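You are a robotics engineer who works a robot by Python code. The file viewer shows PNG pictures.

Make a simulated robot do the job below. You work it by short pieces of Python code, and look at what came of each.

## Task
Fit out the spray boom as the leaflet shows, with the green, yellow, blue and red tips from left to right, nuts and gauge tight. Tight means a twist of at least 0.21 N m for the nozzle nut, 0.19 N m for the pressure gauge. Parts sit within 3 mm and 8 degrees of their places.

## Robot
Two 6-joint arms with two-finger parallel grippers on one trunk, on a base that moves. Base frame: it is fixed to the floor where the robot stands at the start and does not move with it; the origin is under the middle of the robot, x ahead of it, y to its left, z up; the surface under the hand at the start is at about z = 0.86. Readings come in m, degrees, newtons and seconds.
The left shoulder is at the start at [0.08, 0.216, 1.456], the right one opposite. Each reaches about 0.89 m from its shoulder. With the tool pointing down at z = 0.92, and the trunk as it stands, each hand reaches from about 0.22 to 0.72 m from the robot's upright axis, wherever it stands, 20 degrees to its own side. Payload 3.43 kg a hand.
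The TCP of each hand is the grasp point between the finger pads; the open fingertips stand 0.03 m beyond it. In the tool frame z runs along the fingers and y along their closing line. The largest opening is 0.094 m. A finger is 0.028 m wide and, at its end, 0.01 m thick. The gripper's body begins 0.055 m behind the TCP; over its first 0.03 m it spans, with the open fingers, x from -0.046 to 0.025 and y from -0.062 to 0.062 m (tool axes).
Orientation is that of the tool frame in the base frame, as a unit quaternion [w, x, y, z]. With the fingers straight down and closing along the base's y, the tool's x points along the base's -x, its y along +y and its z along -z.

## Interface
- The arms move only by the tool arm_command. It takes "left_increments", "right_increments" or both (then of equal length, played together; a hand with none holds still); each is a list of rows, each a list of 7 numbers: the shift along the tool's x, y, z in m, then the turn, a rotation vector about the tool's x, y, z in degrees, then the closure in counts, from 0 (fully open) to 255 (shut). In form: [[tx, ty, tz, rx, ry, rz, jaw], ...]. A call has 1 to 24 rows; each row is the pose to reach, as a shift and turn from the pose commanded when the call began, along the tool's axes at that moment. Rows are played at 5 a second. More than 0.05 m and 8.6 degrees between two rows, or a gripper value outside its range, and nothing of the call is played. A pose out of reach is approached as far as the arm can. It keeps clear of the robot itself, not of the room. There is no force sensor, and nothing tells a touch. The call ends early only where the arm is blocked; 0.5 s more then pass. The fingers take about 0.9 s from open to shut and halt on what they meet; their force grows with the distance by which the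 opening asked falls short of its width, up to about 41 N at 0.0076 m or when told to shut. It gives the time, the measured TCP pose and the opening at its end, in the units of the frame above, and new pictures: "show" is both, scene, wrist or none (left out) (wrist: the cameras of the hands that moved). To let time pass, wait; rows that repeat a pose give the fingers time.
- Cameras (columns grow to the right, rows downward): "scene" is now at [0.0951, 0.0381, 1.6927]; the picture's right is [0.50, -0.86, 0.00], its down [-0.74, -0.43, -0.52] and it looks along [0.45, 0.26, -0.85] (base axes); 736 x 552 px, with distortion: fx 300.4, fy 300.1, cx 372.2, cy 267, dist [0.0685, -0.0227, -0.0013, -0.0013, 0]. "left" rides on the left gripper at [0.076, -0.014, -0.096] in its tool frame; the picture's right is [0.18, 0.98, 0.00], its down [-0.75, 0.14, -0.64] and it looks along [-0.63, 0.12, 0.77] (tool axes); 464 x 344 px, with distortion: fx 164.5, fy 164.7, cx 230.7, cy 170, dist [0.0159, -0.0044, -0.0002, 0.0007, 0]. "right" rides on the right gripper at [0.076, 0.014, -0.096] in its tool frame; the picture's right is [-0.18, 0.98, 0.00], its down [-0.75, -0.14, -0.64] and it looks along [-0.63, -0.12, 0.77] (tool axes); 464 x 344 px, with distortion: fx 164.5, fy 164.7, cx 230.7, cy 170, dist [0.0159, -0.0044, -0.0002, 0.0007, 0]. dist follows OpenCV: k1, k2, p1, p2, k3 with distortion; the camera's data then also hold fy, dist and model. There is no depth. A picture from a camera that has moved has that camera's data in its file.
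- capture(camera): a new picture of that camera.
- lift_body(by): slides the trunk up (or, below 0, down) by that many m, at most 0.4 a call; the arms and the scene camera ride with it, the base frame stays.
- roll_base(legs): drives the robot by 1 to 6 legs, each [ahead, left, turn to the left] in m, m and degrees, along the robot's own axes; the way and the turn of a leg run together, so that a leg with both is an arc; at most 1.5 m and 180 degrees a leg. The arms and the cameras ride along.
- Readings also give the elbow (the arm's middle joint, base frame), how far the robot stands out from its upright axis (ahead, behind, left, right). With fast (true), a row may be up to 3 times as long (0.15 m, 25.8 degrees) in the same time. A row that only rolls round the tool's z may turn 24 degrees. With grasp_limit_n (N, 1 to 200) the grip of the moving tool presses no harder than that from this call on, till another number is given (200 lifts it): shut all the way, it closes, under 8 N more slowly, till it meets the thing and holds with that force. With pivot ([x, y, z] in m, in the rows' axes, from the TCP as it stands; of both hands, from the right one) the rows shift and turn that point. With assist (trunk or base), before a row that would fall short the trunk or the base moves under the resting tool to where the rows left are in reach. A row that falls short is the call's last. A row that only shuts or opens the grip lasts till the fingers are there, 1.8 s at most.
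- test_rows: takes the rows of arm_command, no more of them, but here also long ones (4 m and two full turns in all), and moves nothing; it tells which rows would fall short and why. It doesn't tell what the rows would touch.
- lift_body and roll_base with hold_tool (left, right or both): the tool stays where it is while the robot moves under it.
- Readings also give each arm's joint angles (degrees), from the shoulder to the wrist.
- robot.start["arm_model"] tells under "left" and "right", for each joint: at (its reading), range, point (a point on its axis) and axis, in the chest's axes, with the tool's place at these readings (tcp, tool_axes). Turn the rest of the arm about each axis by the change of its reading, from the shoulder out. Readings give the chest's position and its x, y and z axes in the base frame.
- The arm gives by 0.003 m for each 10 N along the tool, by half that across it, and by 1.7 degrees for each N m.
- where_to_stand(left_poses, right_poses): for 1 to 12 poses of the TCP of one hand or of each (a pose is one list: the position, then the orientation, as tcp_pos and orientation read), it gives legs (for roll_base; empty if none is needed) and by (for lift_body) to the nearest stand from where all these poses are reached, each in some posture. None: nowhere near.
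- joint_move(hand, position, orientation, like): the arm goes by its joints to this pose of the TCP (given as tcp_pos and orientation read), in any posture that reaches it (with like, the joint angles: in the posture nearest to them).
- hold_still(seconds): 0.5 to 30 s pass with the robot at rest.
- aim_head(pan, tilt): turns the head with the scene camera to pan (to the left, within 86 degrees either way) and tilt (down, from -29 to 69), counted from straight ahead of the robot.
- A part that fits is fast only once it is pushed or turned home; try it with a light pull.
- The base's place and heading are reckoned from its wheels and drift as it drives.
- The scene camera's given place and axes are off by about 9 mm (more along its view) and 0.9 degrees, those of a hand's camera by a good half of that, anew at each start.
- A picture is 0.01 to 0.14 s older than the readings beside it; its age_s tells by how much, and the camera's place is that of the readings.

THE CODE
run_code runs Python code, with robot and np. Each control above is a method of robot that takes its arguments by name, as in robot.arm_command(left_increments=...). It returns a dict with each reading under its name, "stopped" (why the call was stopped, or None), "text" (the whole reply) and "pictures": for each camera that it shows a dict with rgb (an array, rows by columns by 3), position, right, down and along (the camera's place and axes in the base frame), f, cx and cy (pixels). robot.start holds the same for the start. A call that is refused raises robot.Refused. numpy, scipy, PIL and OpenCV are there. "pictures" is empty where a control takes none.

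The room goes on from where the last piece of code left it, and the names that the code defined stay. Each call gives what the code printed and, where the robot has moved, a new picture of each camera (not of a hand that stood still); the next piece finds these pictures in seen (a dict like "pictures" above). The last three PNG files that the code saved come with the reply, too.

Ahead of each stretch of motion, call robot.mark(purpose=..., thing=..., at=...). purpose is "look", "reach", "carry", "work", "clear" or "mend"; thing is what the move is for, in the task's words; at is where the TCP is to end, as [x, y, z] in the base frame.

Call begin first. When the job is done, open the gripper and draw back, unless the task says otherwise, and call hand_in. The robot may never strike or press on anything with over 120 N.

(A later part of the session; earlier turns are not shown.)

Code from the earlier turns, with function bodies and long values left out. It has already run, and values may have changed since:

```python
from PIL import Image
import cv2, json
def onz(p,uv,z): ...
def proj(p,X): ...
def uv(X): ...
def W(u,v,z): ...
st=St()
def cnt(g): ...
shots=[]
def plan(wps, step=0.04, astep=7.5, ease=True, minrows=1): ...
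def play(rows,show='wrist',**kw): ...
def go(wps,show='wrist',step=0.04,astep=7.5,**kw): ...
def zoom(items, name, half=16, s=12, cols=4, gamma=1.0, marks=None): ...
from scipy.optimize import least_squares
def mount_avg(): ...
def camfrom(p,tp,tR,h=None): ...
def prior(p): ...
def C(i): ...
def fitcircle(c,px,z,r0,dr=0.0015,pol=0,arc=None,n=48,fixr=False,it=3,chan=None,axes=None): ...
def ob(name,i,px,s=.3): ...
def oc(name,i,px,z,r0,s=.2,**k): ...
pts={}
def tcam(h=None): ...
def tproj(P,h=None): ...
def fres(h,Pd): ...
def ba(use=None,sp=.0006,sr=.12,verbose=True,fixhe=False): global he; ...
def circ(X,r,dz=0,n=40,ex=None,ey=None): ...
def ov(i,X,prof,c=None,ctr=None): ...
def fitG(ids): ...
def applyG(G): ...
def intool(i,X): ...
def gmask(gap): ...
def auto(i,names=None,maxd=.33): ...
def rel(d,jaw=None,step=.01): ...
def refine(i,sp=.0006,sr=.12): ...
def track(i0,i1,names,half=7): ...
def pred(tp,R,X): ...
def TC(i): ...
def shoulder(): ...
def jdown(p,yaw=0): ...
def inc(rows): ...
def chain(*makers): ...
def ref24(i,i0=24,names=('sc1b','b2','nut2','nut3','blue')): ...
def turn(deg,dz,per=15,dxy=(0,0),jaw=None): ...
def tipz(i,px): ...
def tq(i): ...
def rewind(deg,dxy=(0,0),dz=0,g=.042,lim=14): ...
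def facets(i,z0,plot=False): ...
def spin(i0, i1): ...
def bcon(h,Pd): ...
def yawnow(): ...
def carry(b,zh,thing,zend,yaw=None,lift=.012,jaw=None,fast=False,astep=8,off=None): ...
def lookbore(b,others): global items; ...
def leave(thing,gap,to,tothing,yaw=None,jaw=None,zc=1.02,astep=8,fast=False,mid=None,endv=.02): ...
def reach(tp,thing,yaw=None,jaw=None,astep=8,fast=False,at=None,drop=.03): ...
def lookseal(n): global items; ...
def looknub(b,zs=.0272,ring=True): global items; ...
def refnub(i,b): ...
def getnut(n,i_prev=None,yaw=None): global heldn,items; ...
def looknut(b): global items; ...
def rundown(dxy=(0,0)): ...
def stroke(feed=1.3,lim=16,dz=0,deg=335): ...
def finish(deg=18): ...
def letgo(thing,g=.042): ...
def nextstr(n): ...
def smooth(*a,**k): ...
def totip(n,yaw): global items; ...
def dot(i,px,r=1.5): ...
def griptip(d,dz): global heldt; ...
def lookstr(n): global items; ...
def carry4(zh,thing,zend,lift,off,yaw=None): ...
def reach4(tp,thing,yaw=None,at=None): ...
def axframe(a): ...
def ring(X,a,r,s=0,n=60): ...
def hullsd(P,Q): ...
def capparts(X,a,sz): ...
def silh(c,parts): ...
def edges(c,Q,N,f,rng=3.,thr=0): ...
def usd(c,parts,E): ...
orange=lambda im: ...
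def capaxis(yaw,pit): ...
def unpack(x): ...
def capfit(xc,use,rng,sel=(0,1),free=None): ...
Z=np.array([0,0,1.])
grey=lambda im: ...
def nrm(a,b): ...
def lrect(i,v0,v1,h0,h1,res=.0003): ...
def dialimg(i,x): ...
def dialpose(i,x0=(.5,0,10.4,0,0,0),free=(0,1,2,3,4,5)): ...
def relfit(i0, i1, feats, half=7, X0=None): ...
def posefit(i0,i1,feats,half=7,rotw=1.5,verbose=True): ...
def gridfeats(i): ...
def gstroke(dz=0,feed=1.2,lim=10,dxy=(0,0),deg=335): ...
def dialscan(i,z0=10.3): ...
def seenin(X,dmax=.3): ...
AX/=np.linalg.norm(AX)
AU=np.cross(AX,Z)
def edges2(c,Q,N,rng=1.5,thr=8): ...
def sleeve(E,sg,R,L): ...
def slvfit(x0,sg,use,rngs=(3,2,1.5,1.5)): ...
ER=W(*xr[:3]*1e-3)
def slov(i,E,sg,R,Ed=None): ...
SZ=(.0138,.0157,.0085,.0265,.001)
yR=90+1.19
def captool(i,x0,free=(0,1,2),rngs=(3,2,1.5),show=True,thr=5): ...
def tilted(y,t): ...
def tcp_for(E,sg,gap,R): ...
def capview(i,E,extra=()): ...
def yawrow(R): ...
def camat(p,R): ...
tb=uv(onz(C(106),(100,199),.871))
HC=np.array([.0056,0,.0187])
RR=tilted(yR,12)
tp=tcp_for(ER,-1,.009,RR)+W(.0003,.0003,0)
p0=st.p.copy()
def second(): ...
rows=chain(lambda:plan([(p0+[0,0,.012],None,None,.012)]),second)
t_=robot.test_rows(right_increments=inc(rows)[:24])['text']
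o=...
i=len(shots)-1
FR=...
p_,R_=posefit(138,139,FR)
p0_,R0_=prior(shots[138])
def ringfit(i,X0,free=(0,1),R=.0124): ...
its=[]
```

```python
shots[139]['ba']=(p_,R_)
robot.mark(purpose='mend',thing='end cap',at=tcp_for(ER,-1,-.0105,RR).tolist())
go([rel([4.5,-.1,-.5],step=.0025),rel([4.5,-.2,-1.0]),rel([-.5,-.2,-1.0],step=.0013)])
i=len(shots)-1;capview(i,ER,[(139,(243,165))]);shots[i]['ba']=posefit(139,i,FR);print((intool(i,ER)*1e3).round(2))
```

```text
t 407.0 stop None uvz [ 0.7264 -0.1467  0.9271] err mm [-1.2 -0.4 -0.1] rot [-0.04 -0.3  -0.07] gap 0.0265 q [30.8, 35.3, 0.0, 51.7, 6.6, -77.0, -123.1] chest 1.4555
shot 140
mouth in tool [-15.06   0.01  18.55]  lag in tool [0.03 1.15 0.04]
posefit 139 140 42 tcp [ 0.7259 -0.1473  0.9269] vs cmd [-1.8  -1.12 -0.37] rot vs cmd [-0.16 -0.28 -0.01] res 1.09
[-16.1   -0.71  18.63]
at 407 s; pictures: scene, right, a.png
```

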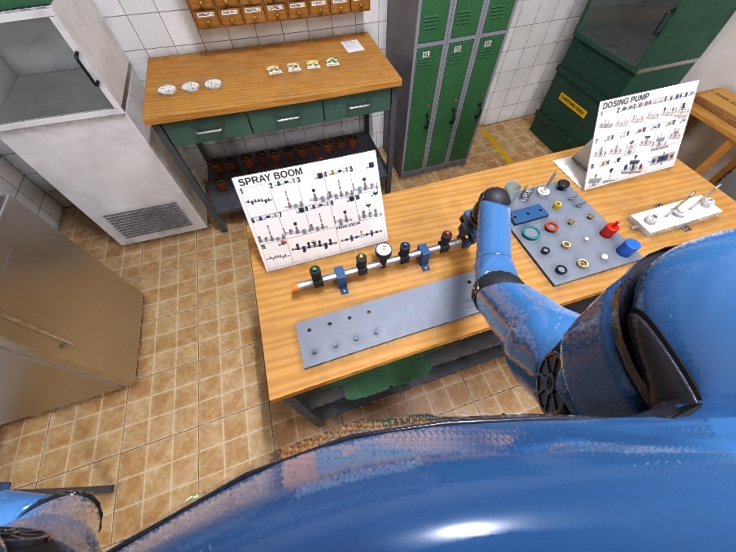

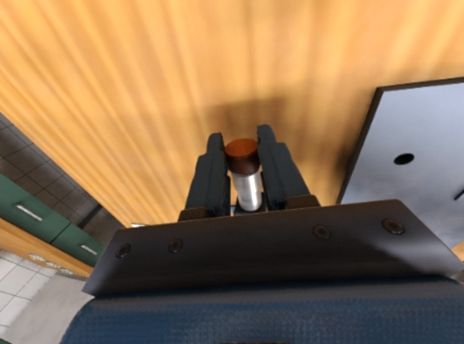

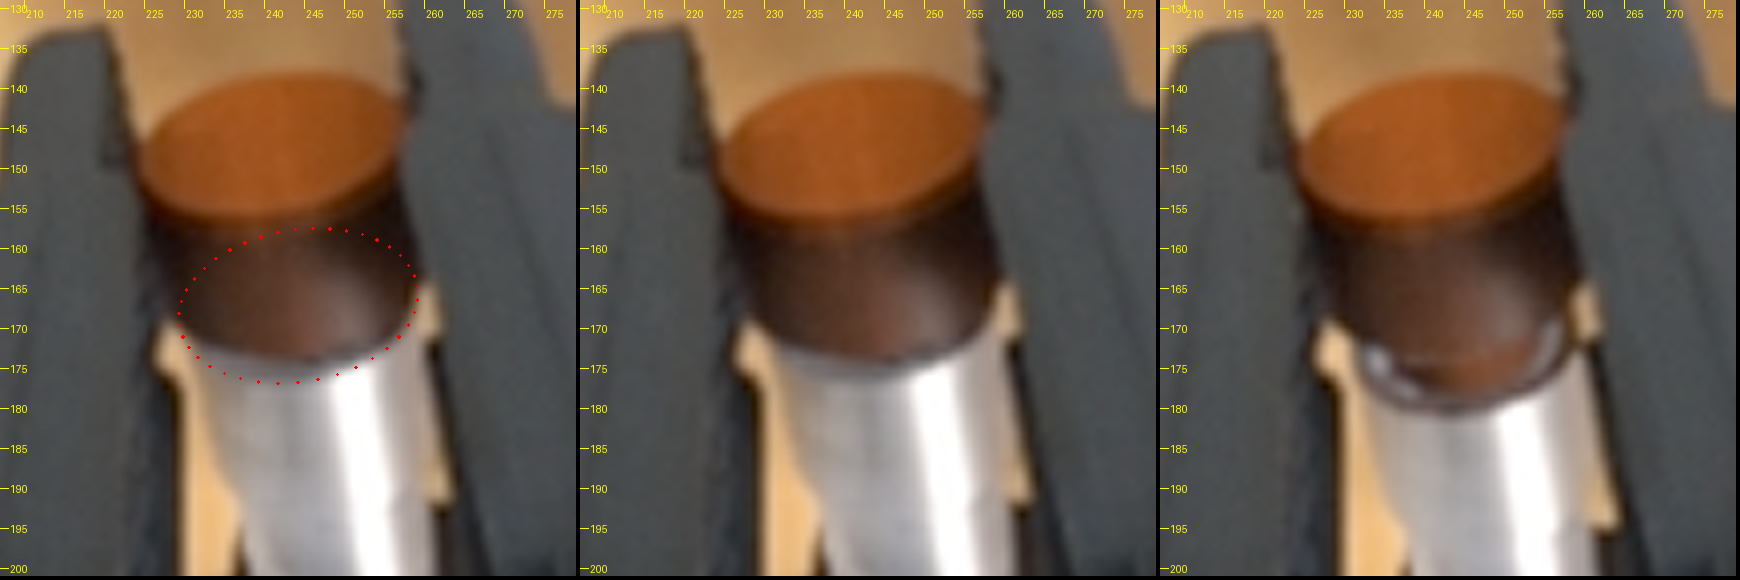

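```python
robot.mark(purpose='work',thing='end cap',at=tcp_for(ER,-1,-.0105,RR).tolist())
go([rel([-8.3,.2,.2],step=.0017)])
i=len(shots)-1;capview(i,ER,[(134,(243,165))]);shots[i]['ba']=posefit(140,i,FR);print((intool(i,ER)*1e3).round(2))
```

```text
t 408.2 stop None uvz [ 0.7264 -0.143   0.9291] err mm [-0.9 -5.1  2.1] rot [ 0.06  0.2  -0.13] gap 0.0265 q [30.3, 34.4, 0.0, 53.4, 6.2, -77.5, -122.4] chest 1.4577
shot 141
mouth in tool [-11.88  -0.25  19.42]  lag in tool [ 5.01  1.24 -1.12]
posefit 140 141 46 tcp [ 0.7255 -0.144   0.9273] vs cmd [-1.82 -6.12  0.34] rot vs cmd [-0.04  0.06  0.11] res 1.62
[-12.91  -0.82  19.06]
at 408 s; pictures: scene, right, a.png
```

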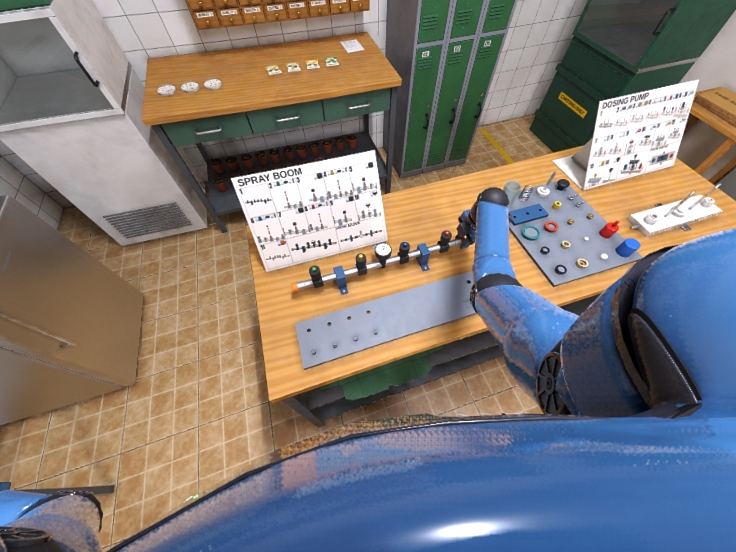

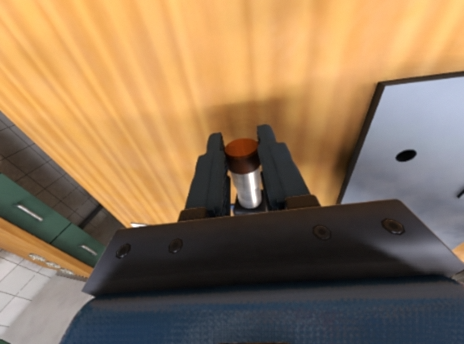

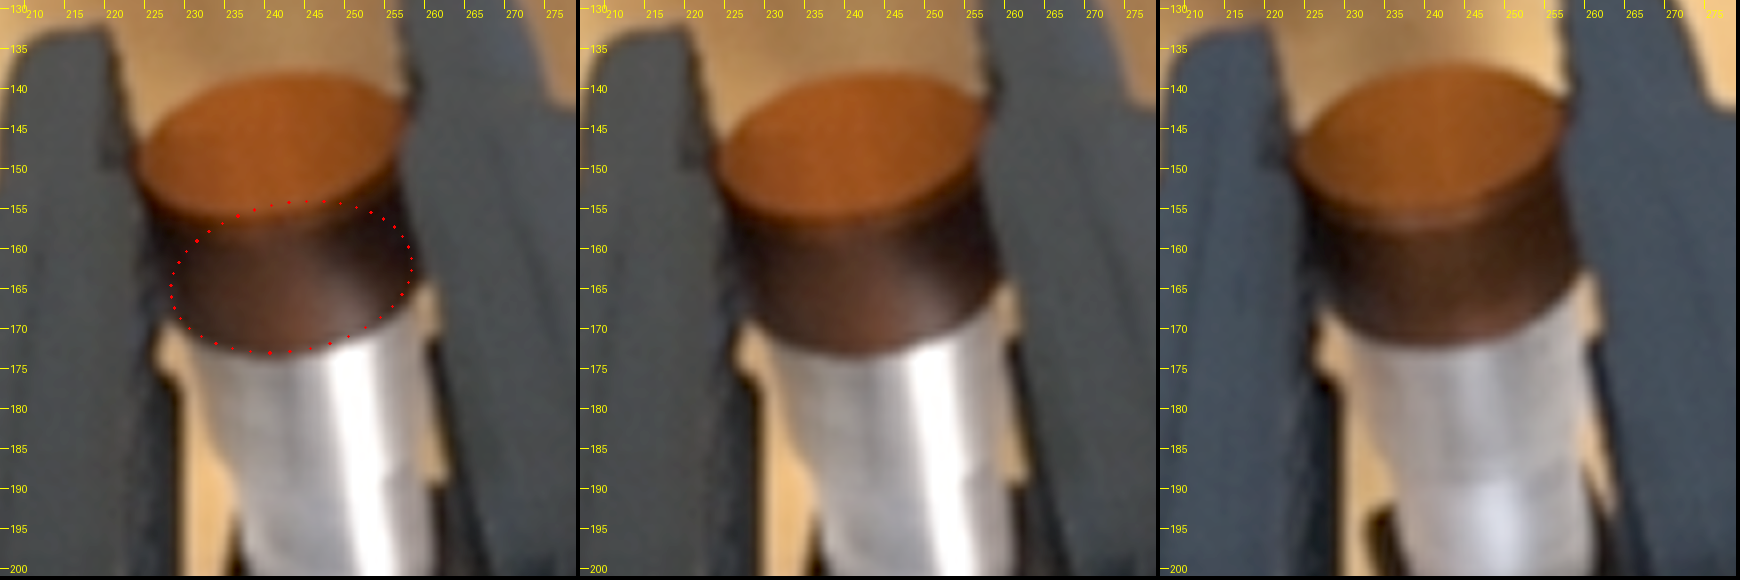

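```python
go([rel([4,0,0],step=.002),rel([6.3,0,0],step=.0012)])
i=len(shots)-1;capview(i,ER,[(141,(243,165))]);shots[i]['ba']=posefit(141,i,FR);print((intool(i,ER)*1e3).round(2))
```

```text
t 409.3 stop None uvz [ 0.7265 -0.143   0.929 ] err mm [-1.   1.2  2. ] rot [-0.15 -0.07 -0.1 ] gap 0.0265 q [30.6, 34.9, 0.0, 52.3, 6.5, -77.3, -122.8] chest 1.4567
shot 142
mouth in tool [-11.56  -0.26  20.19]  lag in tool [-1.53  1.19 -1.84]
posefit 141 142 52 tcp [ 0.7256 -0.1439  0.9273] vs cmd [-1.87  0.34  0.27] rot vs cmd [-0.12 -0.16  0.  ] res 0.54
[-12.67  -0.81  19.02]
at 409 s; pictures: scene, a.png
```

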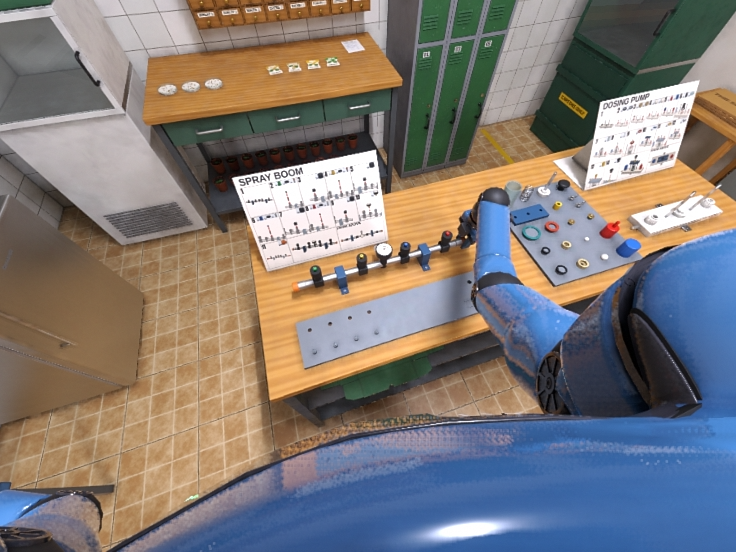

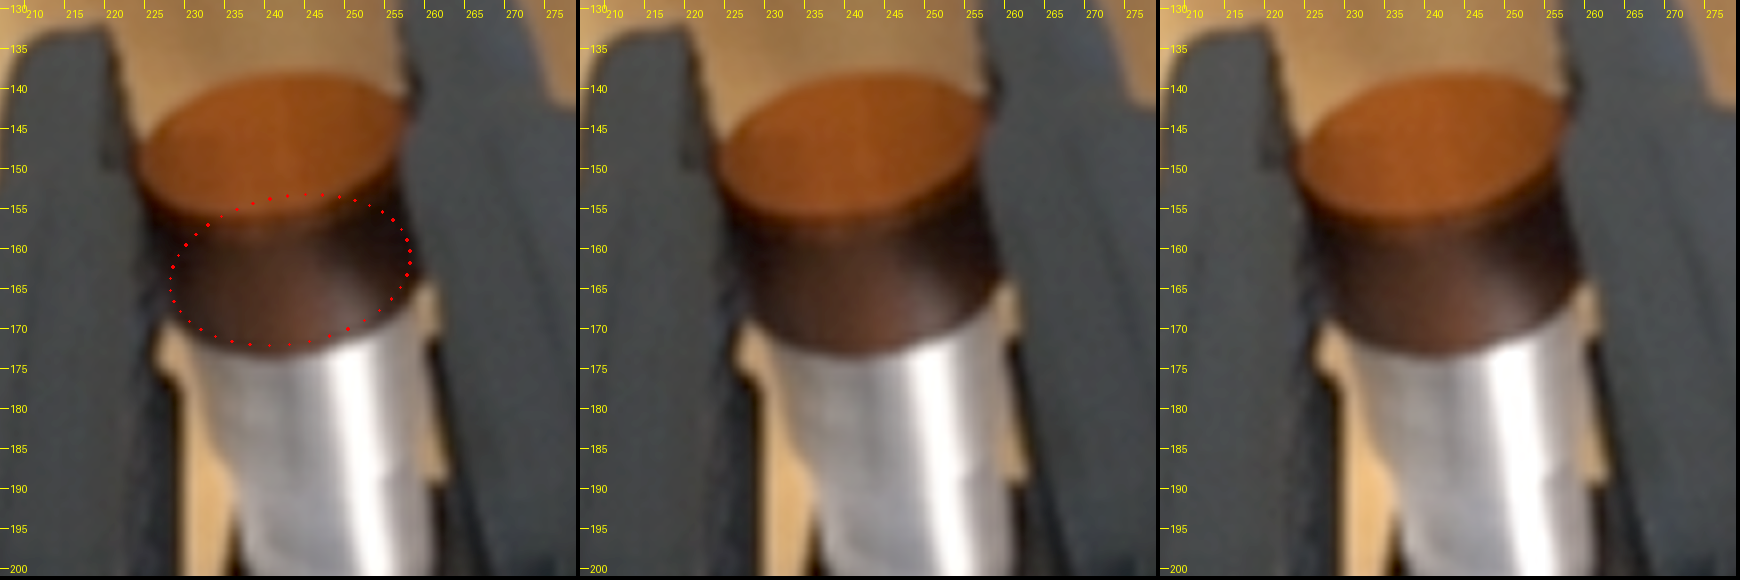

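```python
tp=W(.635,-.135,1.03)
robot.mark(purpose='clear',thing='end cap',at=tp.tolist())
go([(None,None,cnt(.044))]);i=len(shots)-1;shots[i]['ba']=posefit(142,i,FR);print((intool(i,ER)*1e3).round(2))
def second():
    rows=smooth([W(.695,-.155,1.0),tp],step=.035,yaw=(yR,15),astep=14,jaw=0)
    n=len(rows);return [(p,tilted(yawrow(R),12*np.clip(1-(k+1)/n,0,1)),j) for k,(p,R,j) in enumerate(rows)]
rows=chain(lambda:plan([rel([1,0,-12],step=.013),rel([4,0,-36],step=.025)]),second)
for r_ in rows: print(uv(r_[0]).round(4),round(yawrow(r_[1]),1),round(.094*(1-r_[2]/255),3),np.round(jdown(r_[0])[0],1),round(np.linalg.norm((r_[0]-pts['b4'])[:2])*1e3))
t_=robot.test_rows(right_increments=inc(rows)[:24])['text'];print(t_[:300])
```

```text
t 410.3 stop None uvz [ 0.7262 -0.1434  0.9267] err mm [-1.3  0.9 -0.3] rot [-0.08  0.02 -0.11] gap 0.0444 q [30.6, 35.1, 0.0, 51.9, 6.5, -77.0, -122.9] chest 1.4566
shot 143
posefit 142 143 46 tcp [ 0.726  -0.1445  0.9261] vs cmd [-1.51 -0.3  -0.91] rot vs cmd [-0.11 -0.12 -0.06] res 0.77
[-13.33  -0.72  17.79]
[ 0.725  -0.1453  0.9387] 91.2 0.044 82.2 75
[ 0.7201 -0.1484  0.9622] 91.2 0.044 88.5 79
[ 0.7161 -0.151   0.9707] 85.5 0.049 90.8 82
[ 0.7089 -0.1541  0.983 ] 76.6 0.058 94.1 86
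[ 0.699  -0.1555  0.996 ] 65.5 0.068 97.9 90
[ 0.6869 -0.1533  1.0068] 53.2 0.079 101.6 93
[ 0.6724 -0.1497  1.0164] 41.0 0.09 105.1 97
[ 0.6573 -0.1449  1.0236] 29.8 0.094 108.2 103
[ 0.644  -0.1394  1.028 ] 20.8 0.094 110.5 109
[ 0.635 -0.135  1.03 ] 15.0 0.094 111.9 114
every row is in reach
at 410 s; pictures: scene, right
```

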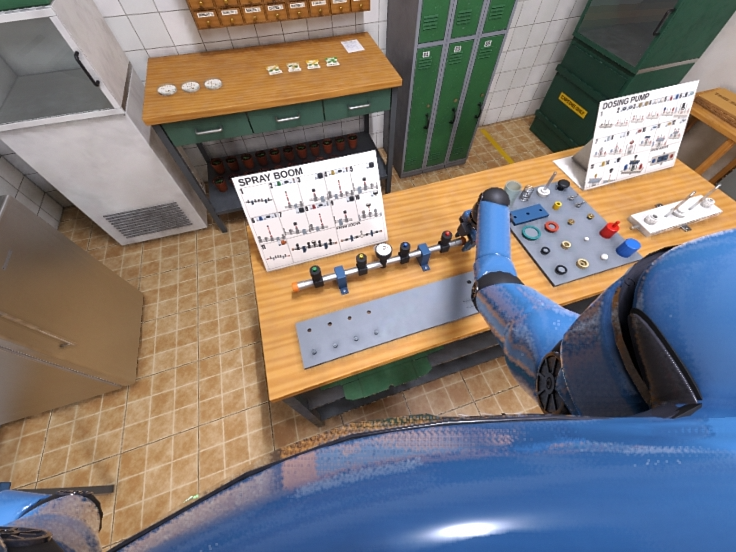

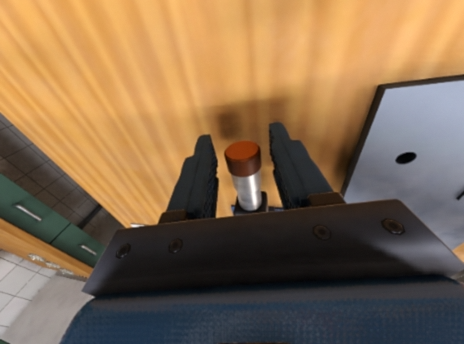

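```python
play(rows,fast=True,show='both')
i=len(shots)-1
sc=st.r['pictures']['scene']
zoom([(sc,(378,262))],'a.png',half=105,s=6)
Xc_=ER-AX*.0157
zoom([(i,proj(C(i),ER)[0],[(silh(C(i),capparts(Xc_,AX,SZ))[0][::3],(0,255,0))]),(i,proj(C(i),ER)[0])],'b.png',half=28,s=11)
Image.fromarray(cv2.resize(shots[i]['rgb'],None,fx=3,fy=3,interpolation=cv2.INTER_CUBIC)).save('c.png')
```

```text
t 412.9 stop None uvz [ 0.6343 -0.1358  1.0284] err mm [-0.7 -0.8 -1.6] rot [-0.03  0.11  0.  ] gap 0.0938 q [32.4, 26.8, 0.0, 85.1, -0.1, -111.9, -47.5] chest 1.4566
shot 144
at 413 s; pictures: scene, right, a.png, b.png, c.png
```

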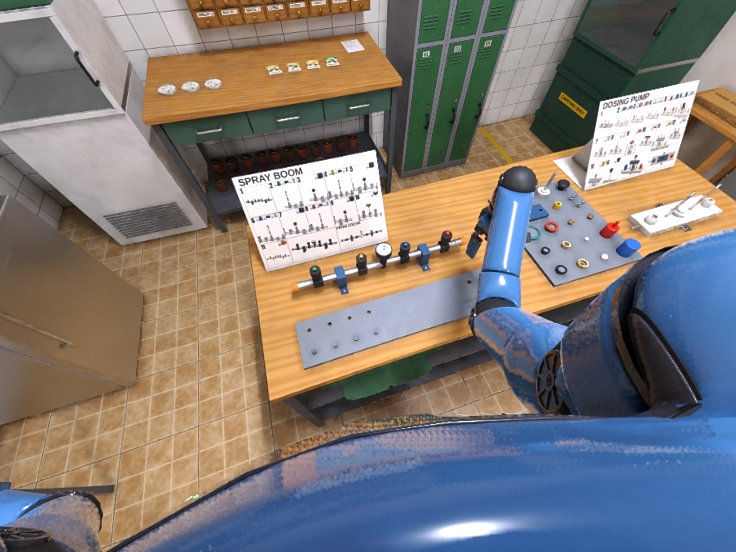

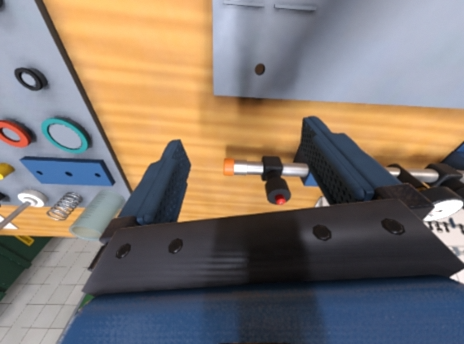

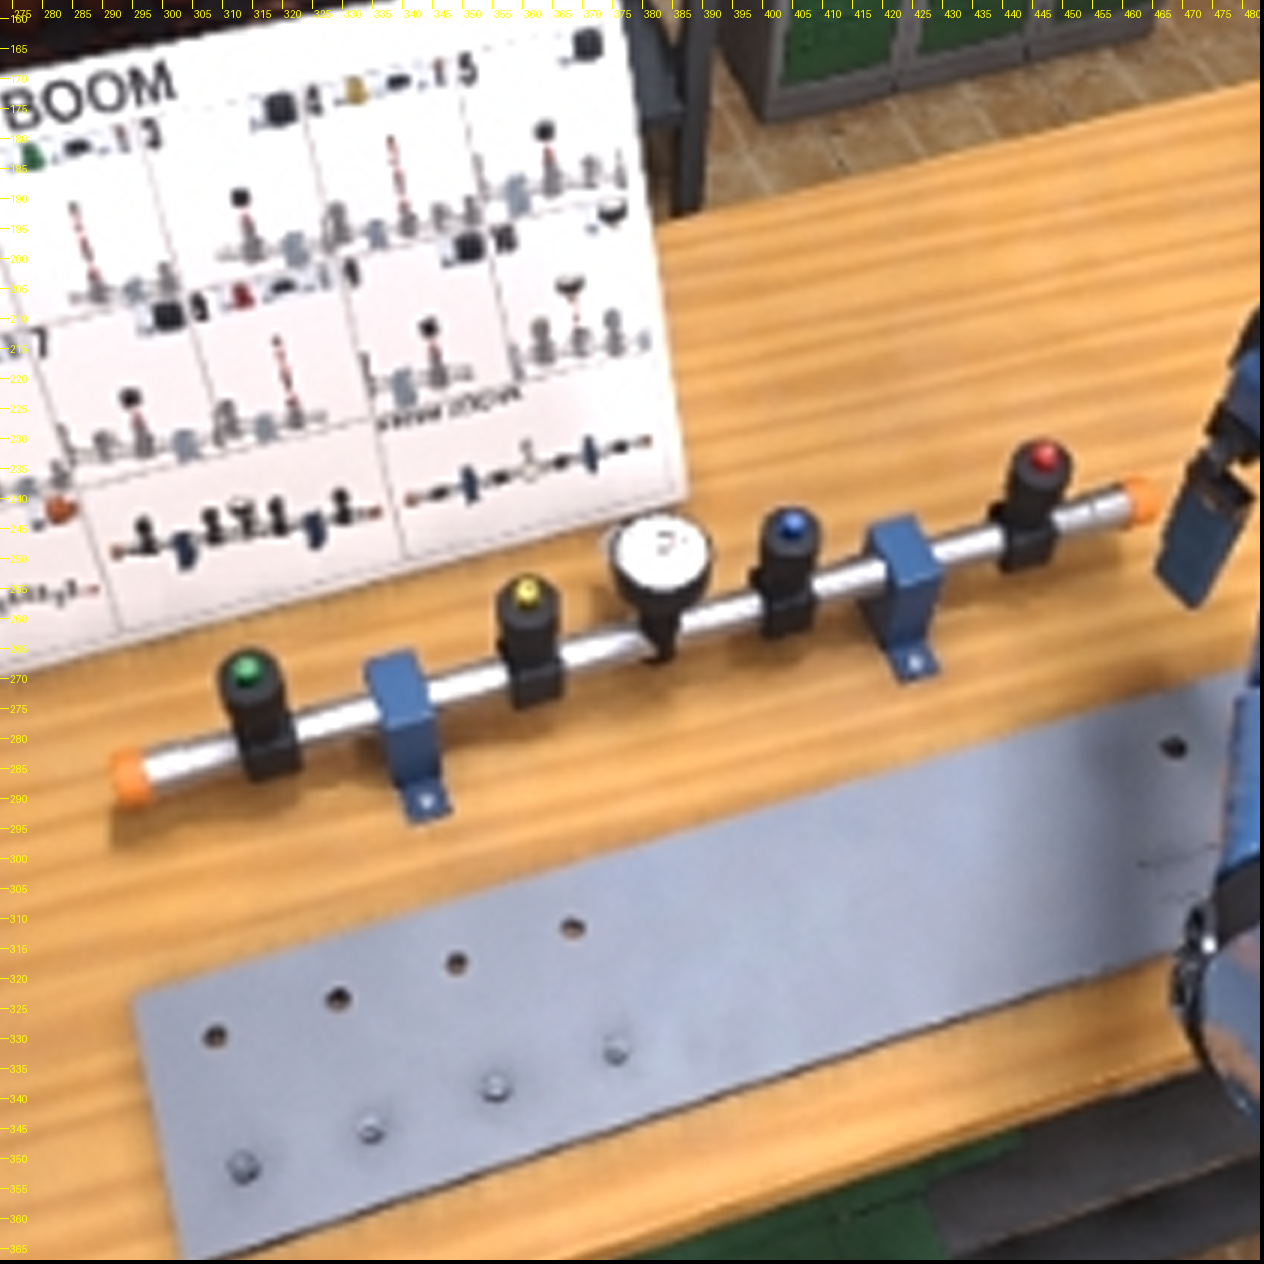

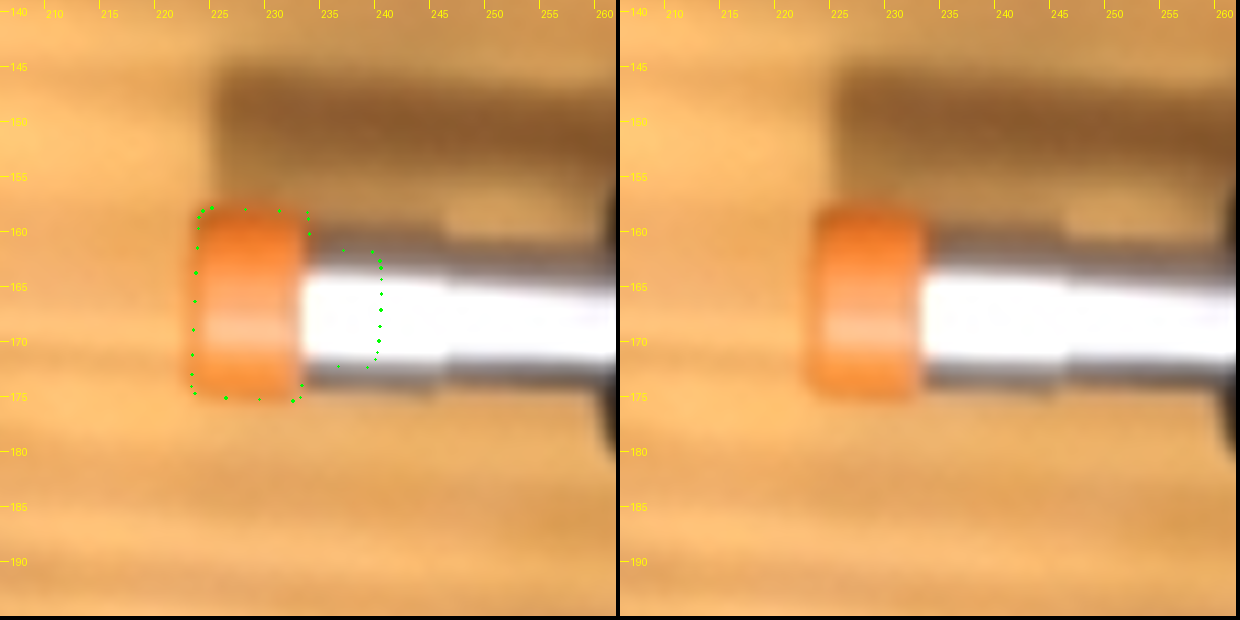

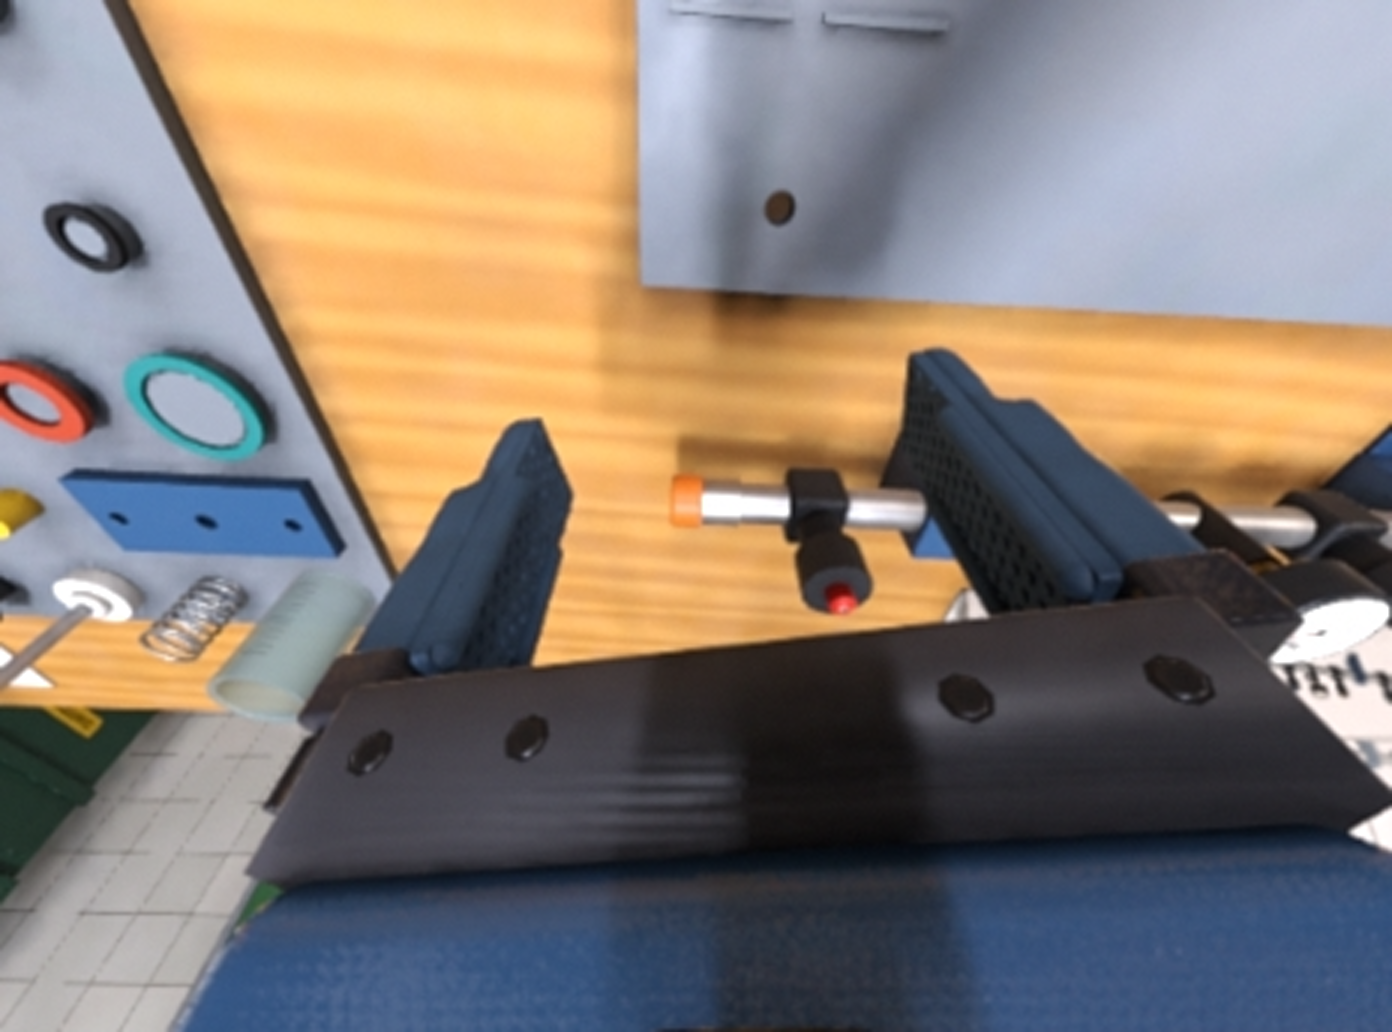

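Request:
hand_in()

```text
Handed in.
```

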